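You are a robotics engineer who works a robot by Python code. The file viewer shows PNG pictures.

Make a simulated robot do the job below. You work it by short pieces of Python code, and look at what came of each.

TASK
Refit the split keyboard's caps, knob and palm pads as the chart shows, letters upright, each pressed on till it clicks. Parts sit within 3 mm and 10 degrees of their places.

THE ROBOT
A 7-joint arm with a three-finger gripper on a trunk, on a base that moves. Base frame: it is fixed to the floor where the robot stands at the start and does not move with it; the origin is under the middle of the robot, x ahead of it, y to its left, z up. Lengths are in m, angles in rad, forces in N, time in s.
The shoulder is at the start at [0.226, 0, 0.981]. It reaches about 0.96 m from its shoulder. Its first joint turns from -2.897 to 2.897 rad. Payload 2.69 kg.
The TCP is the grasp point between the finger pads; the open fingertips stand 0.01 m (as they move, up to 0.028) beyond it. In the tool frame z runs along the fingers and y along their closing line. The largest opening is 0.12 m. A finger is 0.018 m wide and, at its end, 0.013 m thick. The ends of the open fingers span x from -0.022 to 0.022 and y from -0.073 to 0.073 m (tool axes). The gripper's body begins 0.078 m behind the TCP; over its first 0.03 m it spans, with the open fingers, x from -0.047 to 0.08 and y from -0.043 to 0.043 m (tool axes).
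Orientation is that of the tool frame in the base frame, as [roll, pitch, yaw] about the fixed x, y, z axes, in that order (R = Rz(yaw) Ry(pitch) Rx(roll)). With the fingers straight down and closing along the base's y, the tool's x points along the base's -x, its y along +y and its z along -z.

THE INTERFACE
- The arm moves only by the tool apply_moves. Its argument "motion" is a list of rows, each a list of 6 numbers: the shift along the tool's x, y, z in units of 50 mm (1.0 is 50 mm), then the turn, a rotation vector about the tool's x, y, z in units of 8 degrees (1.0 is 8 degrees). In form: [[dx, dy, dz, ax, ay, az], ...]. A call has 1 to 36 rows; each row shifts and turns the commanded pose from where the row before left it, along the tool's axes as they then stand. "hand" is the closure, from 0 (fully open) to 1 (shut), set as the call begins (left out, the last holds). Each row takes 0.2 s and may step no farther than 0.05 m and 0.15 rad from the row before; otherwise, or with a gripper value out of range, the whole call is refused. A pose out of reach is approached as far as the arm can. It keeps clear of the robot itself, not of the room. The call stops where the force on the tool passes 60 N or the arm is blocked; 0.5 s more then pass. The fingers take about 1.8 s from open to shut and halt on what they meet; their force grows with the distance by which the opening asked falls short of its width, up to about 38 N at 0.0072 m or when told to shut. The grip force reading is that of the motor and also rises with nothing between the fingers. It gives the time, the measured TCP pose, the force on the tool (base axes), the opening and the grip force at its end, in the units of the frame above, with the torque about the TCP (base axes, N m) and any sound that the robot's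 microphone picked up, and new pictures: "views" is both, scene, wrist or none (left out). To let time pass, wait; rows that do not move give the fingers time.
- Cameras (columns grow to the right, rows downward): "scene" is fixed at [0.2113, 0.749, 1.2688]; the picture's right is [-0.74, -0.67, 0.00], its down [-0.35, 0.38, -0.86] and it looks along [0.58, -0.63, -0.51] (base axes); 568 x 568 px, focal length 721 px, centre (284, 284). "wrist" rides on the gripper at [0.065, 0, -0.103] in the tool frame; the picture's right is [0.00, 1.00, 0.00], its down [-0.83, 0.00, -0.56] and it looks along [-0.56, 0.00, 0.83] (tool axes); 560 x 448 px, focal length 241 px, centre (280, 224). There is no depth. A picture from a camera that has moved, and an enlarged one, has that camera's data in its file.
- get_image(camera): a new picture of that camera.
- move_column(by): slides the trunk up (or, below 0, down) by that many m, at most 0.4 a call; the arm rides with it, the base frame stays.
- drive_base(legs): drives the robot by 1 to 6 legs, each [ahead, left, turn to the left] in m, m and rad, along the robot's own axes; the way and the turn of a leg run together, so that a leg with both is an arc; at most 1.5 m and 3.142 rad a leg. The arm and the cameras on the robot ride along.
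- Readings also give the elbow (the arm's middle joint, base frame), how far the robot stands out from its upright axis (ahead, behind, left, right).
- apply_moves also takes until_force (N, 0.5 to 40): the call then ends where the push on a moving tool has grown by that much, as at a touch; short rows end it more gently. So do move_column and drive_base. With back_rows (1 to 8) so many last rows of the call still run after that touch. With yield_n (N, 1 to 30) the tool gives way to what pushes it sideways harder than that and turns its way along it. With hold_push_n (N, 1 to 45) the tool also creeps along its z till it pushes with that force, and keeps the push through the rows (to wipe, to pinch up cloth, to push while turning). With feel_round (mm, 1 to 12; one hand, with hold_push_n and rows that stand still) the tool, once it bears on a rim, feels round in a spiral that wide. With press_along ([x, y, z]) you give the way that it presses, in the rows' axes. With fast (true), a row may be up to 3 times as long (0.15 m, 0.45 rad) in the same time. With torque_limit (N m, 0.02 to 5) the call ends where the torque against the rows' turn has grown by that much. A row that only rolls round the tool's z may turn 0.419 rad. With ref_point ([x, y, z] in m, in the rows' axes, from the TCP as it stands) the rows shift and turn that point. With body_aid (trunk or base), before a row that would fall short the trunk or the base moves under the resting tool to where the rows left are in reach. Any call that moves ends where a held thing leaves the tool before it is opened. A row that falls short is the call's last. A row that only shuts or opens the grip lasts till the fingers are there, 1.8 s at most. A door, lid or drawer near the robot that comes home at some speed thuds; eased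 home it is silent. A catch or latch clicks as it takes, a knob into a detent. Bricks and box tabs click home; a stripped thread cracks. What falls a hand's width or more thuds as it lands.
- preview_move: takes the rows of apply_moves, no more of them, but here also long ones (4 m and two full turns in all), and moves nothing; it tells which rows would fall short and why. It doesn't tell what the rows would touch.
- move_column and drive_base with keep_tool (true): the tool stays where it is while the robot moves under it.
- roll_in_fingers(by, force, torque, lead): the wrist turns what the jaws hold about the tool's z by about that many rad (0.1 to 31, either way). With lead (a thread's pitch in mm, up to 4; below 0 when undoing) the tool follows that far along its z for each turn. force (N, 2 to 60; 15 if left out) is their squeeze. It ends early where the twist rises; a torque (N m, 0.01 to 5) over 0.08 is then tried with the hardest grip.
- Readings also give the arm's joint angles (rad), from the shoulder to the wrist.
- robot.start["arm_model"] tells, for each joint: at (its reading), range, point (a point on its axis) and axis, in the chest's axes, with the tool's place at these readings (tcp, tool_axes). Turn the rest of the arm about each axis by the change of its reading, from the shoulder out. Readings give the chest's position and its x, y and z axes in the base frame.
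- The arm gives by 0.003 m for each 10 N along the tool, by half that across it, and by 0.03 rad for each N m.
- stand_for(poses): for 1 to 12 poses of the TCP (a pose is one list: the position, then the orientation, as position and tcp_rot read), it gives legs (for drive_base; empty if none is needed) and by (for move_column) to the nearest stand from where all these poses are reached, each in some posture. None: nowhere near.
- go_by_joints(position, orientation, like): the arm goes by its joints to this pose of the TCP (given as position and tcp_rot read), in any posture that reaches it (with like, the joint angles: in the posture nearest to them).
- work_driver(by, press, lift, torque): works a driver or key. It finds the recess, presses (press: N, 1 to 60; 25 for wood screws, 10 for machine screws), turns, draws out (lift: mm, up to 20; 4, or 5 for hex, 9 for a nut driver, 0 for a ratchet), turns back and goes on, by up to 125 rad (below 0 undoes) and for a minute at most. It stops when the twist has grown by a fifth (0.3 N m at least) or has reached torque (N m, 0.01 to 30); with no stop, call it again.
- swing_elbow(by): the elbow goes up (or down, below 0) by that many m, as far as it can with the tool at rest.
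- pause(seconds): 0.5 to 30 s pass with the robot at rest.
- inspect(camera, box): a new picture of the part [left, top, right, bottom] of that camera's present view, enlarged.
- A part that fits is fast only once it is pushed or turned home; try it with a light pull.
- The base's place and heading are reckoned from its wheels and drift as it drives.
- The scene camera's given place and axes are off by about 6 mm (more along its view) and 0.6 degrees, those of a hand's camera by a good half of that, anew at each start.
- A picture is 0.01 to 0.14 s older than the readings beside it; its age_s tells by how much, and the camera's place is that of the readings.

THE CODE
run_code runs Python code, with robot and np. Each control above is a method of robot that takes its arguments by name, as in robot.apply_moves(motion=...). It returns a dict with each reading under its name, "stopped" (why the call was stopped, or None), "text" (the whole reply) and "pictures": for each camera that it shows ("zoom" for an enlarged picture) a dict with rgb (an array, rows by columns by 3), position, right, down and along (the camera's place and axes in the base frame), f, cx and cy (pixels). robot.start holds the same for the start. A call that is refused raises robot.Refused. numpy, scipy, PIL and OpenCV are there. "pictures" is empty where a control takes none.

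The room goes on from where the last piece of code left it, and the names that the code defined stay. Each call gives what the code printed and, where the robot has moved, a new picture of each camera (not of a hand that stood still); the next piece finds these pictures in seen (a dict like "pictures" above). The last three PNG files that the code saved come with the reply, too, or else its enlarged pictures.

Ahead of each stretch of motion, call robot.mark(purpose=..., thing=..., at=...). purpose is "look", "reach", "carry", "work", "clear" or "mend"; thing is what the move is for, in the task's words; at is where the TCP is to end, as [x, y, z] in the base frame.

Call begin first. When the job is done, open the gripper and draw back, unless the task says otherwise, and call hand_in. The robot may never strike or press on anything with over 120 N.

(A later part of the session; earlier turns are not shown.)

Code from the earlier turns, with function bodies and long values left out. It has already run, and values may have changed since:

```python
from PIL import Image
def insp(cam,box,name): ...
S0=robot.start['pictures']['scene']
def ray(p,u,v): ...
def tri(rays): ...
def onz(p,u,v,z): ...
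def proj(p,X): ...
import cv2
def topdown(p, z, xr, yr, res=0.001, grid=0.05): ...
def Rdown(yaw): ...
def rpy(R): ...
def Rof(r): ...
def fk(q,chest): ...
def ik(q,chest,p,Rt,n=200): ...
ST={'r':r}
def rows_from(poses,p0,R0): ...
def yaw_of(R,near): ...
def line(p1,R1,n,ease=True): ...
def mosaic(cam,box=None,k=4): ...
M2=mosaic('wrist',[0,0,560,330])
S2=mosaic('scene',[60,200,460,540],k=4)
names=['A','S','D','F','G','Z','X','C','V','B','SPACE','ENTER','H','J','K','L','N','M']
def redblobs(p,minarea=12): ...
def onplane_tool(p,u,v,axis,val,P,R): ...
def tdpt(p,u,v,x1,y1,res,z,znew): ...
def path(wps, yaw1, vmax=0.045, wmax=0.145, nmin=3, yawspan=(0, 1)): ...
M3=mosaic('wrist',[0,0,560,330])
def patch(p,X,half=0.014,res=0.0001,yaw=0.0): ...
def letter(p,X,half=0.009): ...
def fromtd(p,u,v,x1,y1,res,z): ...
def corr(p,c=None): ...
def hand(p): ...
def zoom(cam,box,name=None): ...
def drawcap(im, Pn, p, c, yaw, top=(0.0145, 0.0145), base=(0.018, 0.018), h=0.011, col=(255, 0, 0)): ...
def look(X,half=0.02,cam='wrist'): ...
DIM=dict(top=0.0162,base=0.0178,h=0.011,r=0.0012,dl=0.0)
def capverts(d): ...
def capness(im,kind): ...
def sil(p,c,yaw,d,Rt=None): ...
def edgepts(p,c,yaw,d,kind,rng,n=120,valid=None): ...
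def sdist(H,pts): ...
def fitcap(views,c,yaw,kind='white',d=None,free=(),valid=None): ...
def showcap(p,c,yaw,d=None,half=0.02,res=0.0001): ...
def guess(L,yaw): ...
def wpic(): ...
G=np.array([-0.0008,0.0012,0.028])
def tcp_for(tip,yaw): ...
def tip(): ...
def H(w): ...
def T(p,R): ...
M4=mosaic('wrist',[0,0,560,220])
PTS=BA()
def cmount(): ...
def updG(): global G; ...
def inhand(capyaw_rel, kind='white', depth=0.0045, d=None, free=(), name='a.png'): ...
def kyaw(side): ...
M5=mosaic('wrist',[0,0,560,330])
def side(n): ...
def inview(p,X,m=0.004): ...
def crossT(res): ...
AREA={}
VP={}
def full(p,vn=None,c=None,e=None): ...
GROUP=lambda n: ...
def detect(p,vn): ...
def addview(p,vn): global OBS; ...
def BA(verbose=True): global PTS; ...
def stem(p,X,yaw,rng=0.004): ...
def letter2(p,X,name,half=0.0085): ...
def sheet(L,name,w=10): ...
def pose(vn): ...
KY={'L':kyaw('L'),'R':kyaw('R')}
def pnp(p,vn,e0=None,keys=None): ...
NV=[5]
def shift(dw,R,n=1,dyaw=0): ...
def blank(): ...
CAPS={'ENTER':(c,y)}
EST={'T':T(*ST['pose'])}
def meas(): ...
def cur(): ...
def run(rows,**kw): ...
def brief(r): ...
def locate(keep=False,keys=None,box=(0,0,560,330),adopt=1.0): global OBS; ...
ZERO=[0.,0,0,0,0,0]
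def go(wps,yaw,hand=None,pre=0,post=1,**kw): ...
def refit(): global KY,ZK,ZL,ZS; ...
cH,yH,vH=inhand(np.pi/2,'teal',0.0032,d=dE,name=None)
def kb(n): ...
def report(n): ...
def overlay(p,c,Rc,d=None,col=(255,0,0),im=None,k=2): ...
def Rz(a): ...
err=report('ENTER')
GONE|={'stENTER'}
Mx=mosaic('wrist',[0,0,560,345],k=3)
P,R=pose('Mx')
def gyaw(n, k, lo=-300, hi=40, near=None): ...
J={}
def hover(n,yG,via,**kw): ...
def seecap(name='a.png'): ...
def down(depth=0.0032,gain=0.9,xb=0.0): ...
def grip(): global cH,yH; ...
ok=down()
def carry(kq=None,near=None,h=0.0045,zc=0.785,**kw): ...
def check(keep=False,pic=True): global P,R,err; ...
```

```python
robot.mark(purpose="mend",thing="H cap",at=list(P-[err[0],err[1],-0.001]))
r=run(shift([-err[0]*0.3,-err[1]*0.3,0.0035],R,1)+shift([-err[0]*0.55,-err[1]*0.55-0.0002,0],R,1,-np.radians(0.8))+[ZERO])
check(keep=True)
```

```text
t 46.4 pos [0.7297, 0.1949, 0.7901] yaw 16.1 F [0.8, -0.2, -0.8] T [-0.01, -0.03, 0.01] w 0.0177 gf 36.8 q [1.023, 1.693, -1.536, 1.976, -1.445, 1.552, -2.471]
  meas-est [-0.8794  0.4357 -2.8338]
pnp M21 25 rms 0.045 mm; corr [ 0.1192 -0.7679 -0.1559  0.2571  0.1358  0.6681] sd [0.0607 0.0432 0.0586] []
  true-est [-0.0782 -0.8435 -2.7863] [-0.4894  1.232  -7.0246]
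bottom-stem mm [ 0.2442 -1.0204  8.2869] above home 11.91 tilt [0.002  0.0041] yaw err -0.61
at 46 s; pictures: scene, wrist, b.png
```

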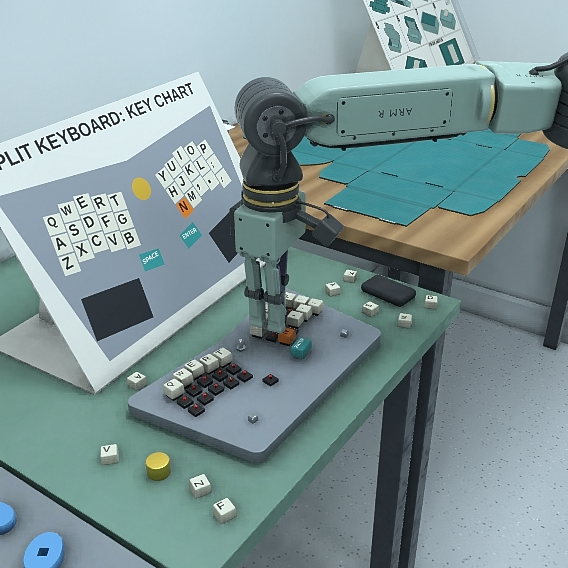

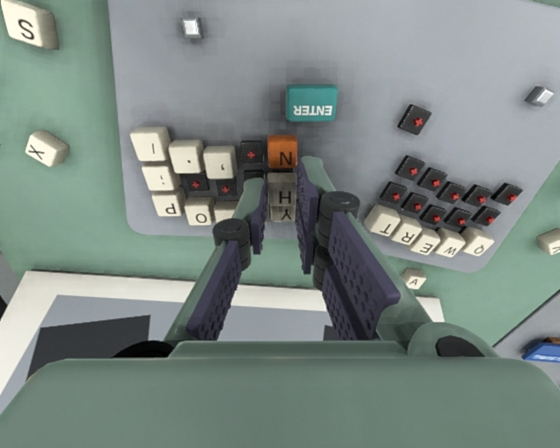

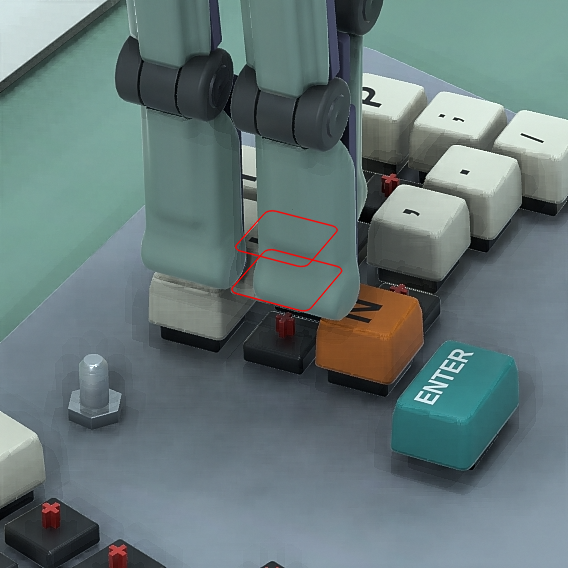

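```python
def lower(bias=(0,0),force=6,past=0.0012,gain=0.85):
    n=J['n'];hh=(P+R@cH)[2]-ZK;b=Rz(KY[side(n)])@[bias[0],bias[1],0]
    d=(b-err)*gain;d[2]=0
    dy=(KY[side(n)]-yH-yaw_of(R,ST['yaw'])+np.pi)%(2*np.pi)-np.pi
    if abs(dy)<np.radians(1):dy=0
    robot.mark(purpose="work",thing=n+" cap",at=list(P+d-[0,0,hh]))
    first=0.001 if hh<0.0135 else min(0.003,hh-0.0125)
    rows=shift(d-[0,0,first],R,1,dy);rest=hh-first-0.0045
    if rest>0.0005:rows+=shift([0,0,-rest],R,int(np.ceil(rest/0.003)))
    else:rest=0
    last=hh-first-rest+past
    rows+=shift([0,0,-last],R,int(np.ceil(last/0.0012)))
    r=run(rows,until_force=force);check();return r
r=lower(bias=(0,0.0004))
```

```text
t 48.9 pos [0.7301, 0.1979, 0.7821] yaw 16.2 F [-0.2, 0.5, 2.2] T [0.0, -0.02, 0.03] w 0.0177 gf 36.8 q [1.019, 1.682, -1.553, 1.977, -1.459, 1.541, -2.47]
  >> stopped in row 9: the force on the tool changed by as much as was asked; the commanded pose now lies on the row's line, as far along as the tool got
  meas-est [0. 0. 0.]
pnp M22 25 rms 0.043 mm; corr [ 0.5377 -0.9728  0.3305 -0.4931 -0.417   0.0027] sd [0.0516 0.039  0.0541] []
  true-est [ 0.968  -2.2394 -0.1102] [0.4403 1.2264 0.4065]
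bottom-stem mm [ 0.515   0.2797 -0.5142] above home 3.11 tilt [0.0008 0.0046] yaw err -0.58
at 49 s; pictures: scene, wrist, b.png
```

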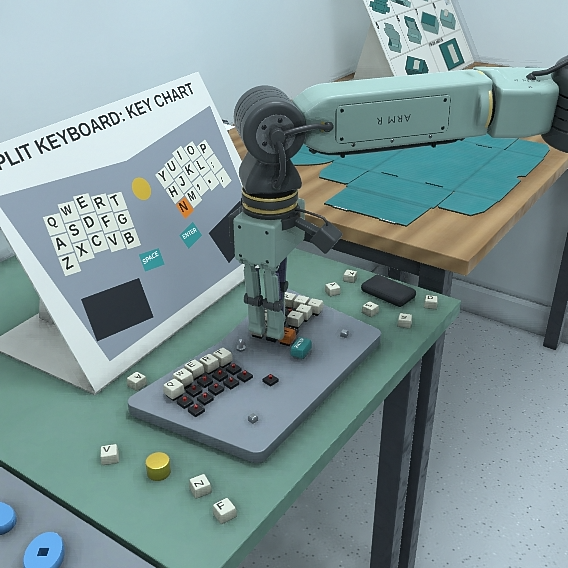

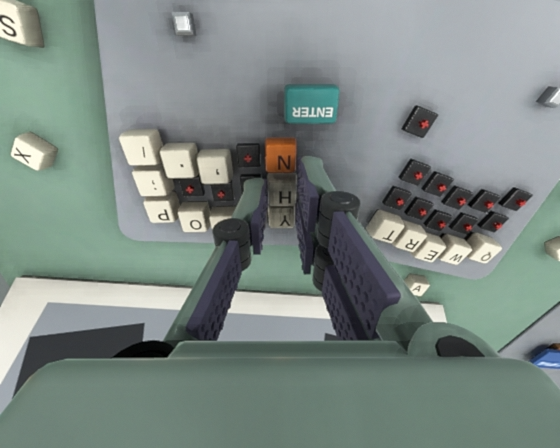

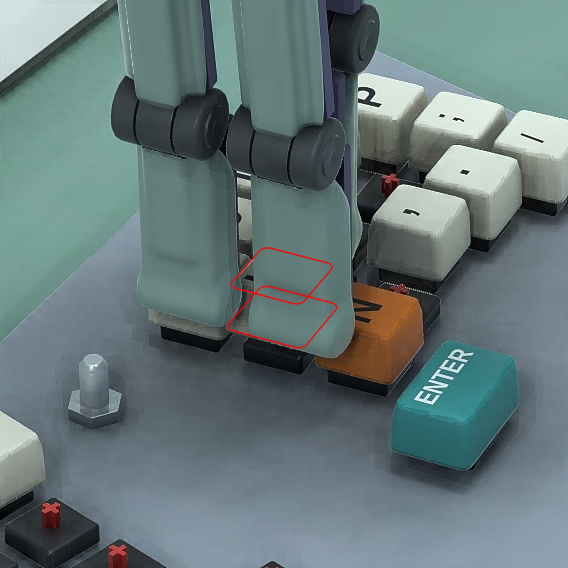

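```python
def seatpic(n,name='a.png',d=None):
    cS=PTS['st'+n].copy();cS[2]=ZK
    zs=corr(look(cS,0.022,'scene'));v=full(look(cS),None,None,VP['M%d'%NV[0]])
    a=overlay(zs,cS,Rz(KY[side(n)]),d,k=1);b=overlay(v,cS,Rz(KY[side(n)]),d,k=1)
    b=np.vstack([b,np.zeros((120,560,3),np.uint8)])
    Image.fromarray(np.hstack([a,b])).save(name)
    L=cS+Rz(KY[side(n)])@LOFF[n]+[0,0,0.001]
    uv=letter2(v,L,'L'+n)
    if uv is None:print('letter not seen');return None
    e=(onz(v,*uv,L[2])-L);print('letter off its place (if 1 mm proud) mm',e*1000);return np.linalg.norm(e)
LOFF={n:Rz(-CAPS[n][1])@(PTS['L'+n]-CAPS[n][0]) for n in CAPS if n!='ENTER'}
def letgo(w=0.023):
    global P,R
    z=(P+R@G)[2]
    r=run([ZERO]+shift([0,0,ZK+0.0045-z],R,1),hand=H(w));GONE.add('st'+J['n'])
    P,R=locate(keys=kb,box=(0,0,560,345));print('tips over seated tops mm',((P+R@G)[2]-ZK)*1000)
    return seatpic(J['n'])
letgo()
```

```text
t 49.9 pos [0.7313, 0.1984, 0.7878] yaw 16.2 F [-0.5, 0.4, 0.1] T [0.02, 0.01, -0.01] w 0.0219 gf 0.1 q [1.016, 1.691, -1.543, 1.972, -1.45, 1.548, -2.47]
  meas-est [-0.3401  2.4707  0.9191]
pnp M23 25 rms 0.037 mm; corr [ 1.417  -0.3121 -1.113  -0.1023 -0.7585 -1.0111] sd [0.0574 0.0416 0.0557] []
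  true-est [0.9351 0.6234 0.2788] [-0.6004 -1.0742  0.0272]
tips over seated tops mm 4.778456863475333
letter off its place (if 1 mm proud) mm [-0.0957 -0.2317  0.    ]
at 50 s; pictures: scene, wrist, a.png
```

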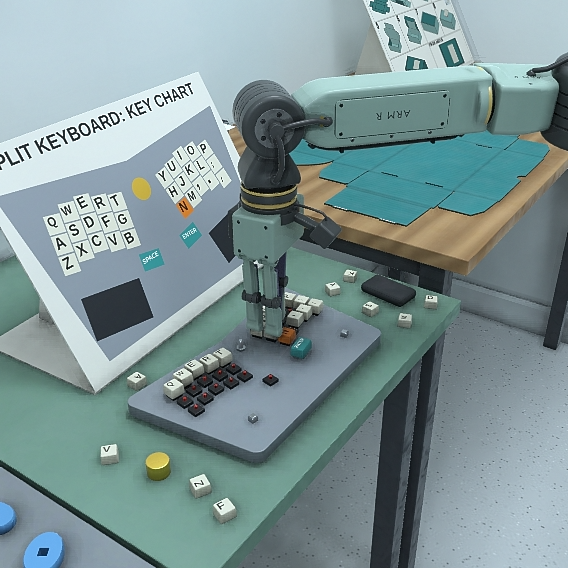

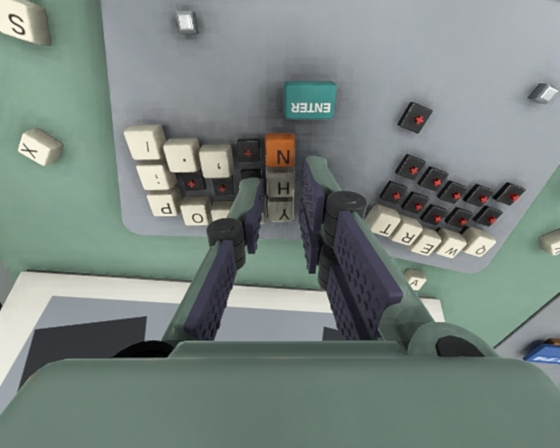

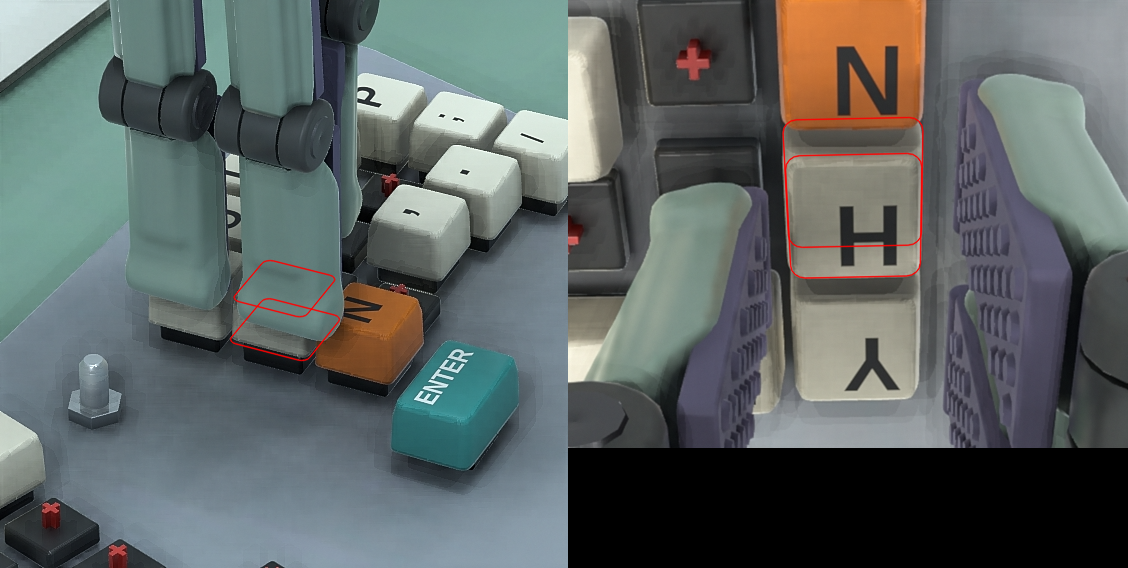

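```python
def press(past=0.0038,force=7):
    global P,R
    n=J['n'];t=P+R@G;z=t[2]-ZK;d=(PTS['st'+n]-t)*[0.6,0.6,0]
    robot.mark(purpose="work",thing=n+" cap",at=list(P+d-[0,0,z+0.002]))
    E0=EST['T'].copy()
    r=run([ZERO]+shift(d-[0,0,z-0.001],R,1)+shift([0,0,-0.001-past],R,3)+[ZERO]+shift([0,0,0.012],R,1),hand=H(0.003),until_force=force,back_rows=1)
    P,R=locate(keys=kb,box=(0,0,560,345),adopt=1.0 if r['stopped'] else 0.5)
    return 'snap' in r['text']
def seated(n):
    PTS['K_'+n]=PTS['st'+n]+Rz(KY[side(n)])@LOFF[n];PTS['K_'+n][2]=ZK;AREA['K_'+n]=AREA['L'+n];DONE.append(n)
DONE=['N','ENTER']
ok=press();print(ok)
if ok:seated('H')
zs=corr(look(PTS['stH']+[0,0,0.008],0.022,'scene'));Image.fromarray(overlay(zs,np.r_[PTS['stH'][:2],ZK],Rz(KY['R']),k=1)).save('b.png')
```

```text
t 52.1 pos [0.7288, 0.1959, 0.7813] yaw 16.2 F [-0.6, 0.5, 2.0] T [0.03, 0.04, -0.01] w 0.0014 gf 0.0 q [1.021, 1.682, -1.553, 1.981, -1.459, 1.539, -2.468]
  >> heard: snap
  >> stopped in row 7: the force on the tool changed by as much as was asked; the commanded pose now lies on the row's line, as far along as the tool got
  meas-est [0. 0. 0.]
pnp M24 25 rms 0.043 mm; corr [-0.08   -0.0947 -0.5221  1.4128 -0.9279 -0.7174] sd [0.0518 0.0393 0.0546] []
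  true-est [ 0.7945 -0.9963 -0.4619] [ 0.6001  1.5665 -0.3179]
True
at 52 s; pictures: scene, wrist, b.png
```

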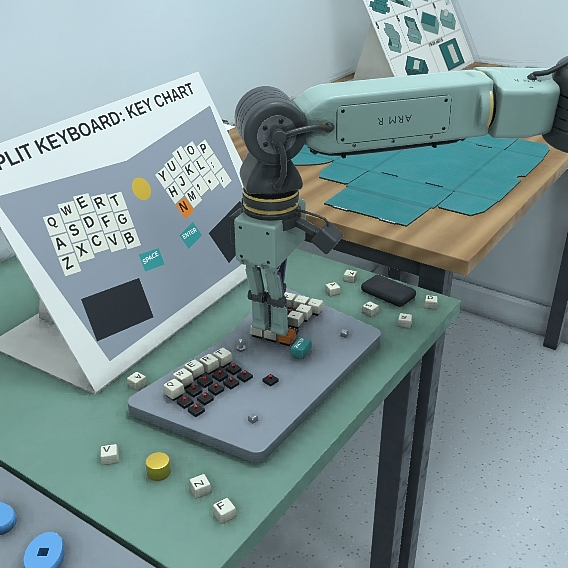

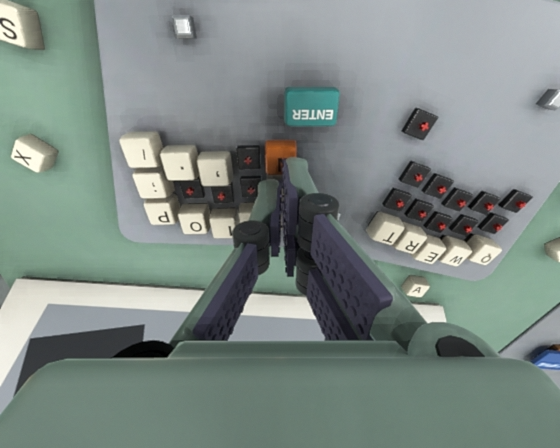

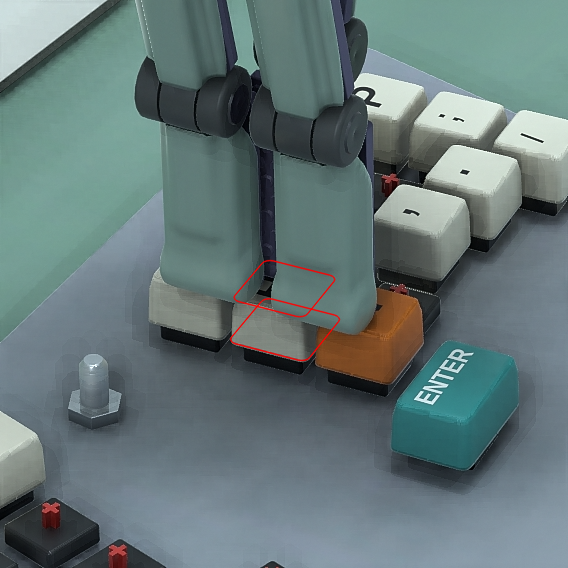

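```python
s2=corr(S2);v2=full(M2,'M2');v4=full(M4,'M4');v3=full(M3,'M3');vx=full(Mx,'Mx');vn=ST['view']
ims=[]
for v in (v2,v3,s2):ims.append(patch(v,np.array([0.697,-0.008,0.730]),0.045,0.00018)[0])
row2=[]
for v,X in ((v2,[0.667,0.130,0.74]),(vn,[0.667,0.130,0.74]),(s2,[0.667,0.130,0.74])):row2.append(patch(v,np.array(X),0.0125,0.00005)[0])
row3=[]
for v,X in ((vx,[0.642,0.318,0.74]),(vn,[0.642,0.318,0.74]),(s2,[0.642,0.318,0.74])):row3.append(patch(v,np.array(X),0.0125,0.00005)[0])
Image.fromarray(np.vstack([np.hstack(ims),np.hstack(row2),np.hstack(row3)])).save('a.png')
zs=corr(look([0.697,-0.008,0.725],0.04,'scene'));Image.fromarray(zs['rgb']).save('b.png')
zc=mosaic('scene',[0,60,300,400],k=3)
```

```text
at 52 s; pictures: a.png, b.png
```

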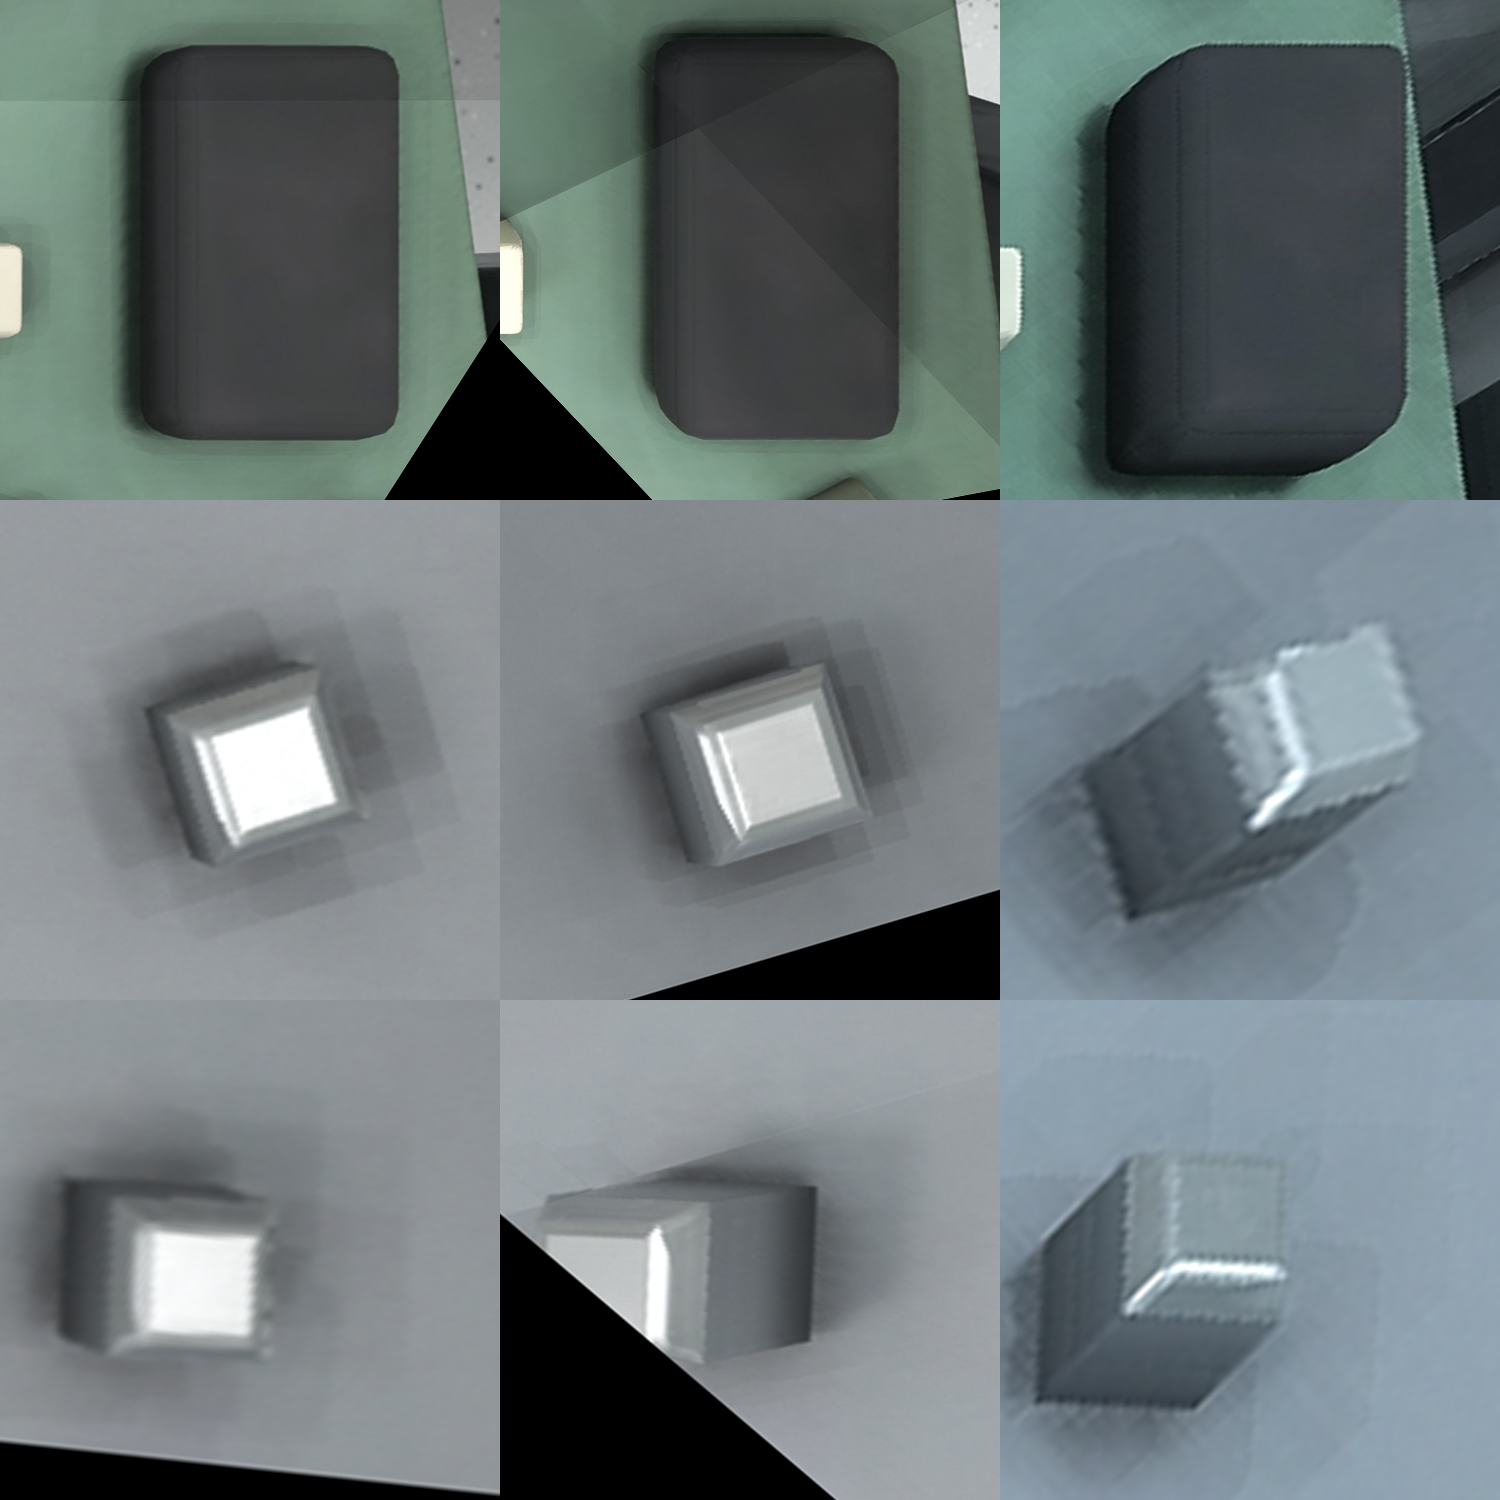

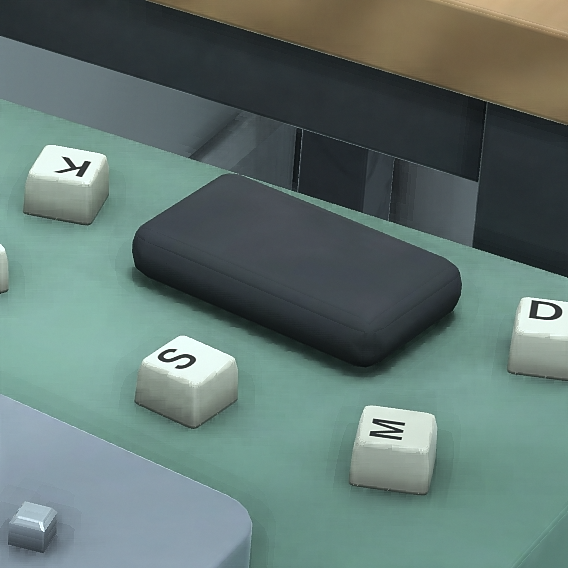

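```python
def rise(what,h=0.012):
    P,R=cur();robot.mark(purpose="clear",thing=what,at=list(P+[0,0,h]));run(shift([0,0,h],R,1))
def approach(n,yG,zc=0.782,w=0.026,**kw):
    c=CAPS[n][0];t0=tip();u=(c-t0)*[1,1,0];L=np.linalg.norm(u);u/=L
    a=t0+u*min(0.025,0.25*L);a[2]=zc;b=c-u*0.014;b[2]=zc-0.012
    kw.setdefault('yawspan',(0,0.88))
    return hover(n,yG,[a,b],hand=H(w),**kw)
def down(depth=0.0036,gain=0.85,xb=0.0,extra=0.0007):
    P,R=ST['pose'];o=J['off']
    d=np.array([(o[0]-xb)*gain,o[1]*gain,o[2]+depth+extra])
    a=-J['dyaw']/np.radians(8) if abs(J['dyaw'])>np.radians(1) else 0
    run([list(np.array([d[0]*0.8,d[1]*0.8,d[2]*0.45])/0.05)+[0,0,a],list(np.array([d[0]*0.2,d[1]*0.2,d[2]*0.55])/0.05)+[0,0,0],ZERO])
    seecap();o=J['off']
    return abs(o[0]-xb)<0.0013 and abs(o[1])<0.003 and abs(-o[2]-depth)<0.0009
rise("H cap")
approach('M',gyaw('M',-1))
```

```text
t 52.9 pos [0.7307, 0.1956, 0.7935] yaw 16.1 F [0.5, 0.4, 0.3] T [0.03, -0.04, 0.01] w 0.0021 gf 0.1 q [1.023, 1.698, -1.532, 1.976, -1.438, 1.555, -2.473]
  meas-est [0.0952 0.629  0.7537]
t 55.7 pos [0.6359, 0.035, 0.7695] yaw -63.0 F [0.3, 0.4, -0.2] T [0.0, -0.01, -0.01] w 0.0249 gf 0.1 q [1.534, 1.731, -1.593, 2.166, -1.452, 1.459, -1.422]
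  meas-est [-2.3634  3.3559  1.3155]
  rows 13
pnp M25 3 rms 0.016 mm; corr [ 0.1623 -1.1962 -1.6073 -0.7497  0.2981  0.7375] sd [0.1081 0.1226 0.1789] []
  true-est [-1.1837  1.6351  0.01  ] [ 0.0649 -4.7243  5.5072]
cap moved [-0.0289  0.1552  0.    ] -0.0 (120, 0.52) free z 0.12 | rel to tips [-1.7655  0.1954  9.015 ] dyaw -0.32 ['LX', 'K_/', 'LM']
at 56 s; pictures: scene, wrist, a.png
```

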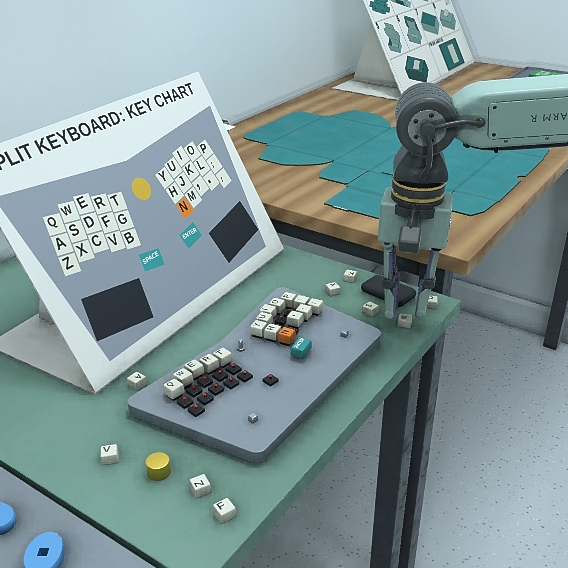

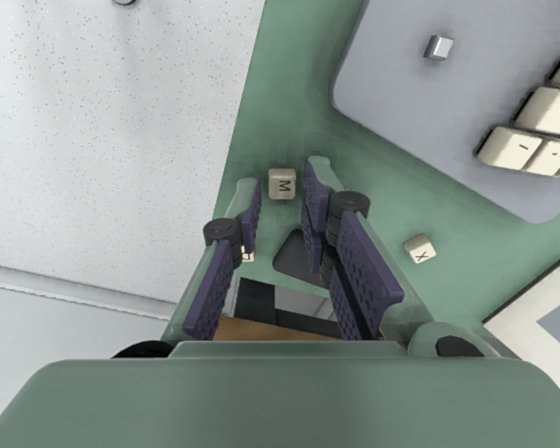

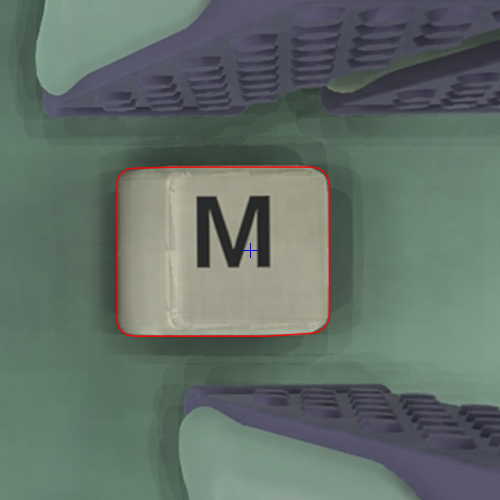

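```python
ok=down(extra=0.0003)
if ok:print(grip())
```

```text
t 56.5 pos [0.6382, 0.0305, 0.755] yaw -63.3 F [0.0, 0.8, 0.1] T [0.01, 0.01, -0.01] w 0.0249 gf 0.1 q [1.531, 1.714, -1.625, 2.157, -1.48, 1.443, -1.422]
  meas-est [ 0.3488 -1.0354 -0.136 ]
pnp M26 2 rms 0.011 mm; corr [-0.2228 -0.9103 -0.5302 -0.0835  0.2464 -0.6922] sd [0.1306 0.1624 0.3138] []
  true-est [ 1.264  -1.9858 -0.2168] [ 0.1818  1.0311 -7.4565]
cap moved [0.073  0.2614 0.    ] 0.7 (120, 0.6) free z 0.53 | rel to tips [ 2.1122 -0.0488 -4.1208] dyaw 0.78 ['LX', 'LM']
at 57 s; pictures: scene, wrist, a.png
```

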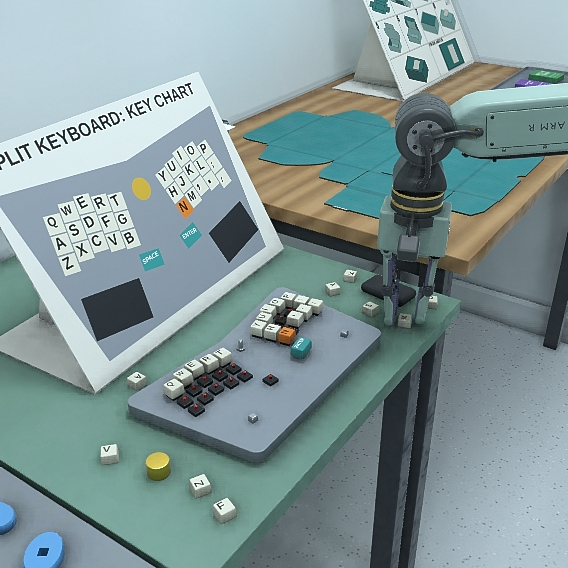

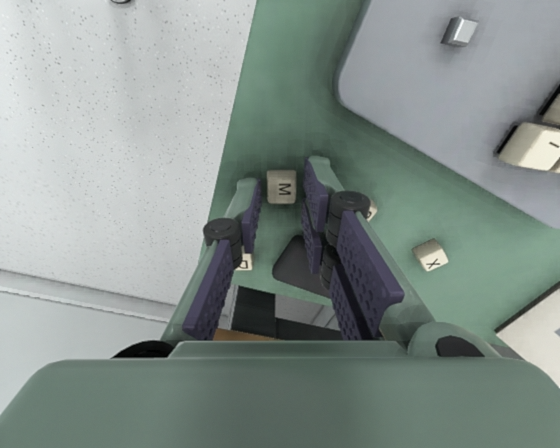

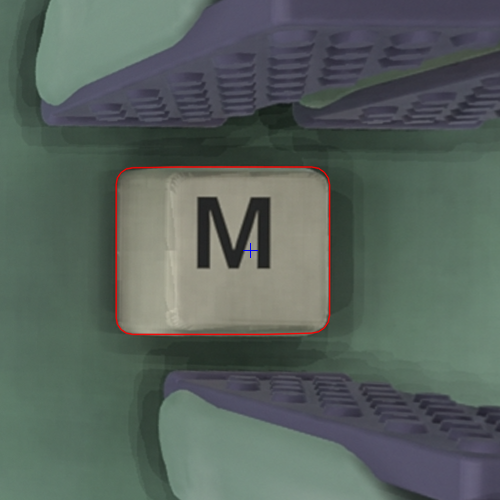

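```python
def nudge(depth=0.0036,gain=0.7):
    o=J['off'];dz=o[2]+depth
    run([[o[0]*gain/0.05,o[1]*gain/0.05*(abs(o[1])>0.001),(dz if abs(dz)>0.0006 else 0)/0.05,0,0,0]])
    seecap();o=J['off']
    return abs(o[0])<0.0015 and abs(o[1])<0.003 and abs(-o[2]-depth)<0.001
ok=nudge()
if ok:print(grip())
```

```text
t 57.0 pos [0.6372, 0.0316, 0.7553] yaw -63.4 F [-0.1, 0.5, 0.6] T [-0.03, -0.03, 0.0] w 0.0249 gf 0.1 q [1.531, 1.716, -1.623, 2.161, -1.482, 1.443, -1.419]
  meas-est [-1.6106  0.3188 -0.1773]
pnp M27 2 rms 0.011 mm; corr [ 0.6999 -0.7876  0.4863 -0.0626  0.0166  0.1935] sd [0.132  0.1633 0.315 ] []
  true-est [-0.1314 -0.919   0.198 ] [ 1.073  -1.5694 -0.0768]
cap moved [-0.0382  0.2636  0.    ] 0.2 (120, 0.57) free z 0.34 | rel to tips [ 1.4419  0.3348 -3.9211] dyaw 0.3 ['LX', 'LM']
t 58.0 pos [0.6372, 0.0315, 0.7553] yaw -63.4 F [1.1, -0.3, 0.7] T [-0.02, -0.01, -0.01] w 0.0178 gf 34.1 q [1.531, 1.716, -1.623, 2.161, -1.482, 1.443, -1.419]
  >> mean force: [-0.1, -0.3, 0.26]
  meas-est [-1.4759  1.1826 -0.3715]
in hand [ 1.4764  0.0907 -3.9211] yaw 90.78 (120, 0.76)
in hand [ 1.5138  0.0948 -3.9986] yaw 90.78 (120, 0.66)
True
at 58 s; pictures: scene, wrist, a.png
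```

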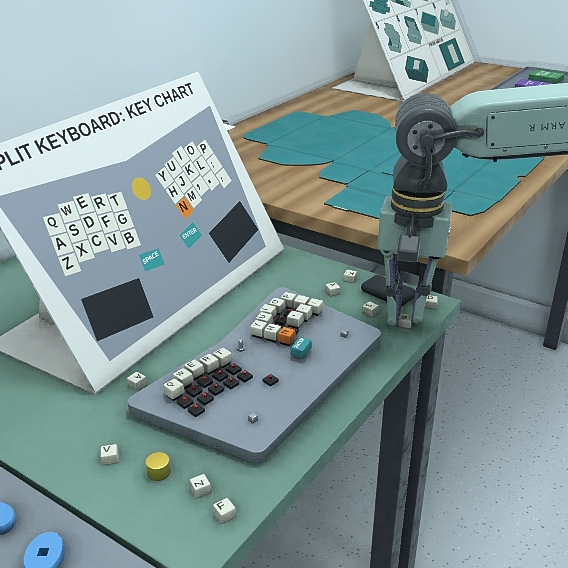

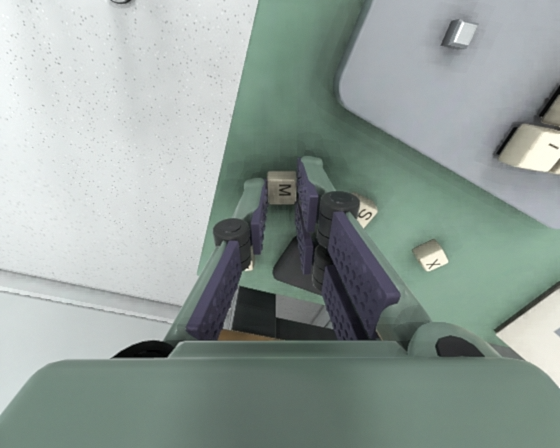

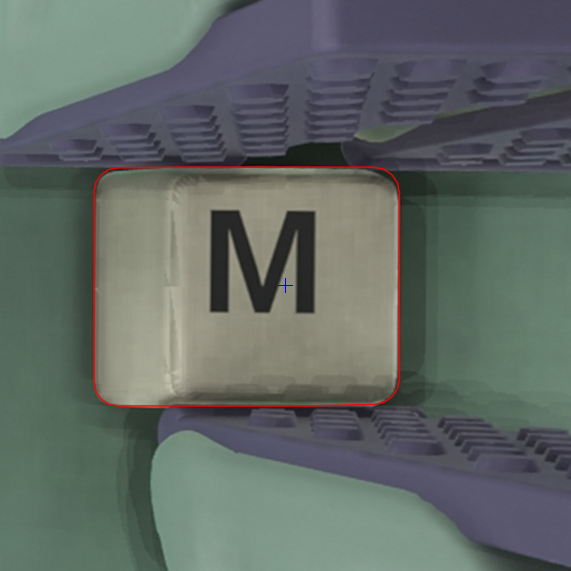

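```python
def carry(near=None,h=0.012,zc=0.787,**kw):
    n=J['n'];y=np.degrees(KY[side(n)]-yH);near=np.degrees(ST['yaw']) if near is None else near
    yP=np.radians(y+360*np.round((near-y)/360));J['yP']=yP
    tp=PTS['st'+n]+[0,0,DIM['h']+h]-Rdown(yP)@(cH-G);t0=tip()
    u=(tp-t0)*[1,1,0];L=np.linalg.norm(u);u/=L
    robot.mark(purpose="carry",thing=n+" cap",at=list(tcp_for(tp-[0,0,h+0.0036],yP)))
    a=t0+u*0.002+[0,0,0.026];b=t0+u*min(0.04,0.3*L);b[2]=zc;c=tp-u*0.012;c[2]=zc-0.003;d=tp+[0,0,0.005]
    kw.setdefault('yawspan',(0.1,0.85))
    go([a,b,c,d,tp],yP,**kw)
    return check()
carry()
```

```text
t 59.8 pos [0.7163, 0.1725, 0.7934] yaw -72.9 F [-0.7, -0.4, -0.9] T [0.0, 0.02, 0.0] w 0.0178 gf 33.9 q [1.091, 1.801, -1.595, 2.009, -1.368, 1.461, -0.969]
  meas-est [-2.5117  3.1201 -1.1907]
  rows 8
pnp M28 5 rms 0.067 mm; corr [-0.1753 -1.1075 -0.8089  0.7822 -0.0371 -0.2985] sd [0.1147 0.102  0.2198] []
  true-est [-1.8423  0.9618 -2.0336] [-4.8904  6.3195  3.9587]
bottom-stem mm [-2.0802  0.7811  9.9609] above home 13.58 tilt [-0.0063 -0.0049] yaw err 0.23
at 60 s; pictures: scene, wrist, b.png
```

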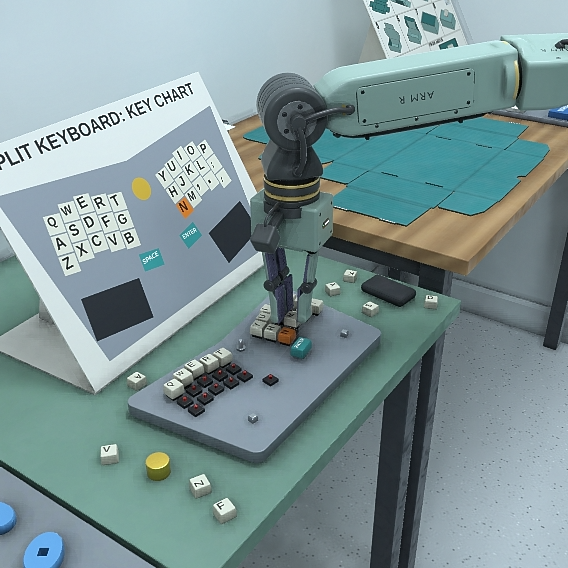

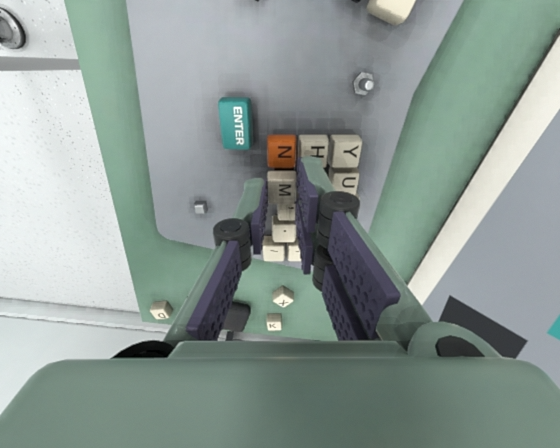

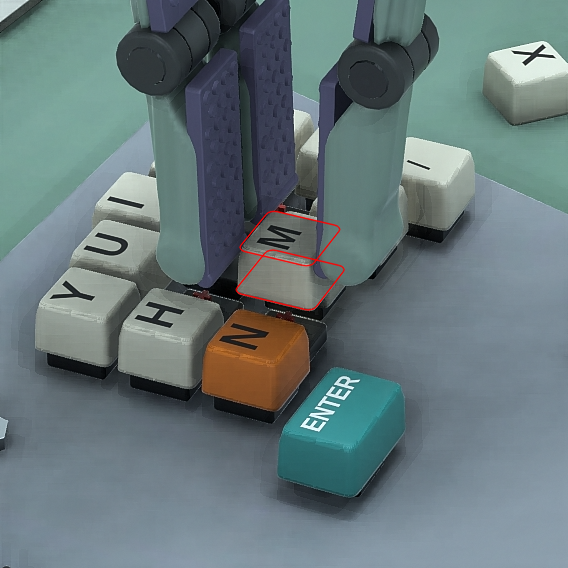

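```python
def lower(bias=(0,0),force=3,past=0.0012,gain=0.8):
    n=J['n'];hh=(P+R@cH)[2]-ZK;b=Rz(KY[side(n)])@[bias[0],bias[1],0]
    d=(b-err)*gain;d[2]=0
    dy=(KY[side(n)]-yH-yaw_of(R,ST['yaw'])+np.pi)%(2*np.pi)-np.pi
    if abs(dy)<np.radians(1):dy=0
    robot.mark(purpose="work",thing=n+" cap",at=list(P+d-[0,0,hh]))
    first=float(np.clip(hh-0.0128,0.0005,0.003))
    rows=shift(d-[0,0,first],R,1,dy);rest=hh-first-0.005
    if rest>0.0005:rows+=shift([0,0,-rest],R,int(np.ceil(rest/0.003)))
    else:rest=0
    last=hh-first-rest+past
    rows+=shift([0,0,-last],R,int(np.ceil(last/0.0012)))
    r=run(rows,until_force=force);check();return r
r=lower()
```

```text
t 62.3 pos [0.718, 0.1716, 0.7826] yaw -72.9 F [-0.4, 0.7, 1.3] T [-0.01, -0.01, 0.0] w 0.0178 gf 33.9 q [1.087, 1.789, -1.614, 2.007, -1.388, 1.449, -0.969]
  >> stopped in row 10: the force on the tool changed by as much as was asked; the commanded pose now lies on the row's line, as far along as the tool got
  meas-est [0. 0. 0.]
pnp M29 4 rms 0.038 mm; corr [-0.1586  0.2068 -0.1179  0.1883 -0.0348 -0.0472] sd [0.1041 0.1184 0.2164] []
  true-est [ 0.7287 -1.4501  0.1188] [ 2.1246 -0.5782  0.6582]
bottom-stem mm [-0.2583  0.0607  0.3966] above home 4.02 tilt [-0.0057 -0.0028] yaw err 0.26
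at 62 s; pictures: scene, wrist, b.png
```

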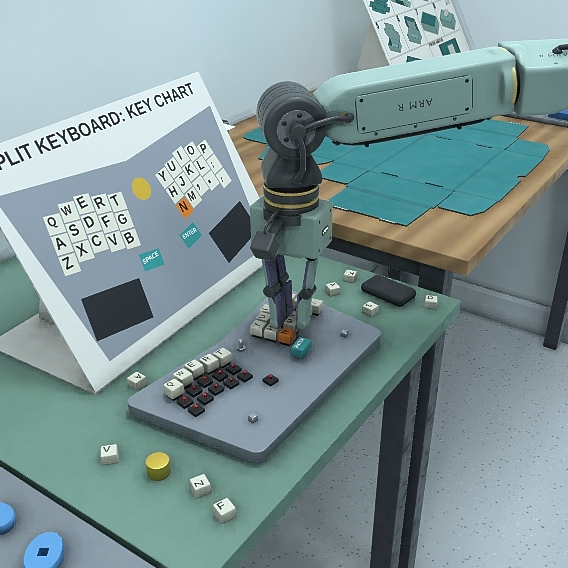

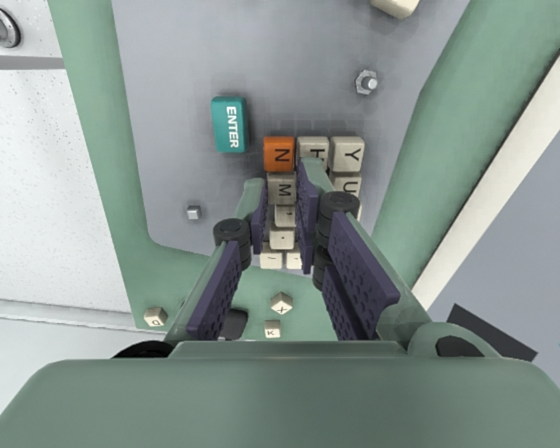

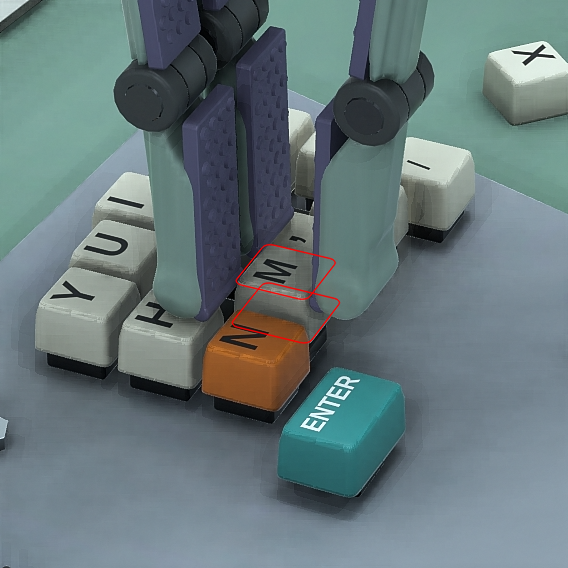

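```python
def press(past=0.0036,force=7):
    global P,R
    n=J['n'];t=P+R@G;z=t[2]-ZK;d=(PTS['st'+n]-t)*[0.6,0.6,0]
    robot.mark(purpose="work",thing=n+" cap",at=list(P+d-[0,0,z+0.002]))
    r=run([ZERO]+shift(d-[0,0,z-0.001],R,1)+shift([0,0,-0.001-past],R,3),hand=H(0.003),until_force=force)
    P,R=locate(keys=kb,box=(0,0,560,345),adopt=0.7);print('tips vs seated tops mm',((P+R@G)[2]-ZK)*1000)
    ok='snap' in r['text']
    if ok:seated(n)
    return ok
e=letgo()
if e is not None and e<0.001:print(press())
```

```text
t 63.3 pos [0.7192, 0.1715, 0.7882] yaw -72.9 F [-0.4, -0.1, 0.8] T [-0.01, 0.01, 0.05] w 0.0229 gf 0.1 q [1.089, 1.794, -1.606, 2.005, -1.379, 1.454, -0.97]
  meas-est [-0.2819  2.1125  0.5845]
pnp M30 6 rms 0.888 mm; corr [ 0.0124 -1.0697 -0.1361 -0.0565  0.5948  1.0264] sd [0.1112 0.1137 0.2115] [('K_I', np.float64(2.17))]
  true-est [-0.1355  0.1482  0.1875] [-1.7758  0.1335  0.149 ]
tips over seated tops mm 4.687154644760438
letter off its place (if 1 mm proud) mm [-0.0257 -0.0997  0.    ]
t 65.7 pos [0.7188, 0.1724, 0.7805] yaw -72.9 F [-0.1, -1.0, 2.9] T [-0.02, -0.01, 0.04] w 0.0 gf 8.4 q [1.082, 1.787, -1.62, 2.007, -1.393, 1.445, -0.965]
  >> heard: snap
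  meas-est [0.1592 2.2708 1.4986]
pnp M31 4 rms 0.1 mm; corr [-0.5237 -0.9795 -0.357  -0.3611 -0.2145 -0.9918] sd [0.1667 0.1499 0.3958] []
  true-est [0.4781 0.5583 1.395 ] [-1.944  -2.2101 -2.4522]
tips vs seated tops mm -2.2054785987911663
True
at 66 s; pictures: scene, wrist, a.png
```

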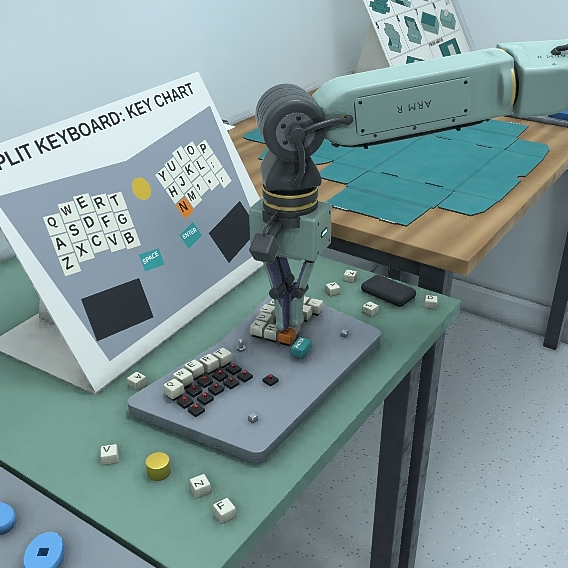

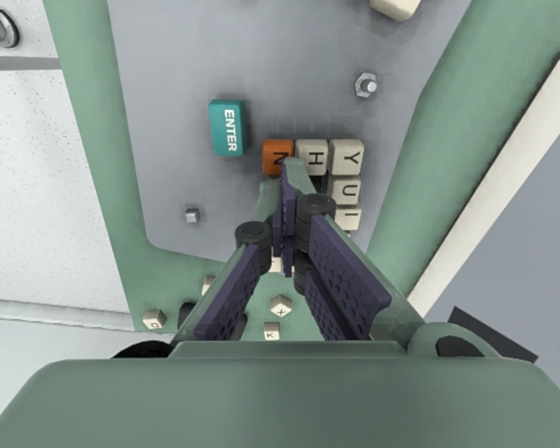

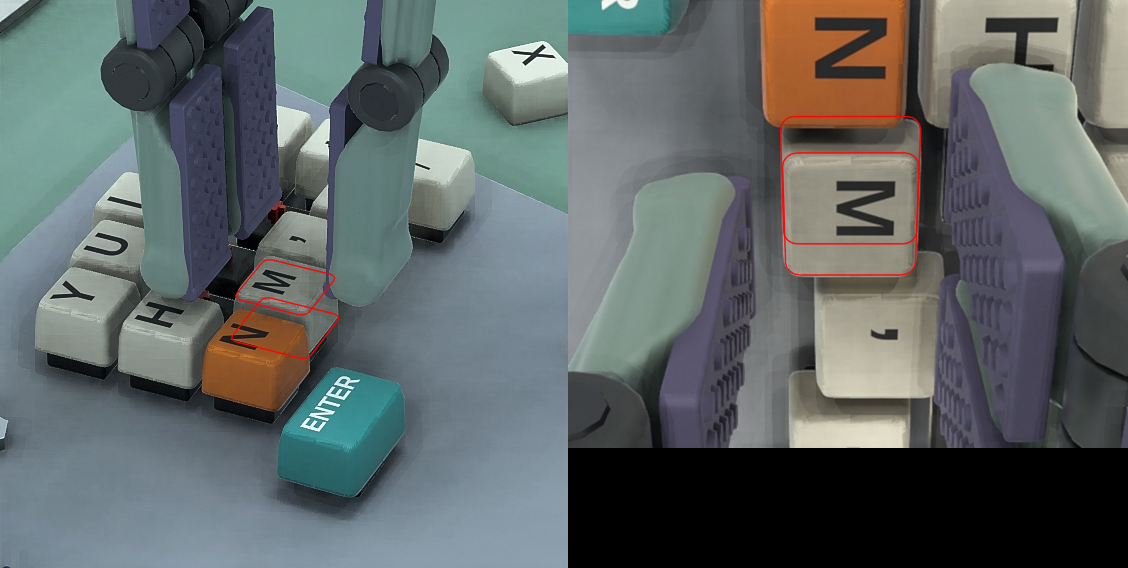

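```python
EST['T'][2,3]-=0.0009
zc=mosaic('scene',[0,100,300,400],k=3)
# chart key-cell middles, read from the start picture's enlargement (z1 of the first step, box 0,100,280,380)
k=280/568
cp={'A':(127,294),'Z':(141,333),'B':(265,281),'G':(252,244),'X':(168,303),'N':(375,219),'H':(356,188),'SPACE':(308,324),'ENTER':(387,275),'K':(386,143),'M':(394,198)}
src=np.array([[u*k*3,(100+v*k)*3] for u,v in cp.values()],np.float32);dst=np.array([[(0.43-PTS['st'+n][1])/0.0003,(0.84-PTS['st'+n][0])/0.0003] for n in cp],np.float32)
Hm,_=cv2.findHomography(src,dst)
S0b=cv2.resize(S0['rgb'],None,fx=3,fy=3,interpolation=cv2.INTER_CUBIC)
im=cv2.warpPerspective(S0b,Hm,(1250,850))
def topx(X):return (int(round((0.43-X[1])/0.0003)),int(round((0.84-X[0])/0.0003)))
for n in names:cv2.circle(im,topx(PTS['st'+n]),3,(255,0,0),-1)
# pegs and shaft by triangulation of their top faces
def ptc(v,X,half,res,u,vv):
    Y=np.array([X[0]+half-vv*res,X[1]+half-u*res,X[2]]);return ray(v,*proj(v,Y))
XR=[0.667,0.130,0.74];XL=[0.642,0.318,0.74]
PEGR=tri([ptc(v2,XR,0.0125,0.00005,275,273),ptc(vn,XR,0.0125,0.00005,280,270),ptc(s2,XR,0.0125,0.00005,347,198)]);print(PEGR)
PEGL=tri([ptc(vx,XL,0.0125,0.00005,197,283),ptc(s2,XL,0.0125,0.00005,228,212)]);print(PEGL)
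PEGR=PEGR[0];PEGL=PEGL[0]
for X in (PEGR,PEGL):cv2.circle(im,topx(X),4,(0,255,0),-1)
Image.fromarray(im).save('a.png')
r1=[patch(v,np.array([0.742,0.238,0.752]),0.0125,0.00005)[0] for v in (v2,full(M5,'M5'),s2,ST['view'])]
r2=[patch(v,np.array([0.678,0.425,0.735]),0.025,0.0001)[0] for v in (vx,s2,v2,vx)]
Image.fromarray(np.vstack([np.hstack(r1),np.hstack(r2)])).save('b.png');vq=ST['view']
```

```text
(array([0.6661, 0.1298, 0.7439]), [np.float64(7.230235469364712e-05), np.float64(9.896485350243677e-05), np.float64(5.710886381142205e-05)])
(array([0.6409, 0.3222, 0.7436]), [np.float64(0.00015759699053593453), np.float64(0.00015759699053605135)])
at 66 s; pictures: a.png, b.png
```

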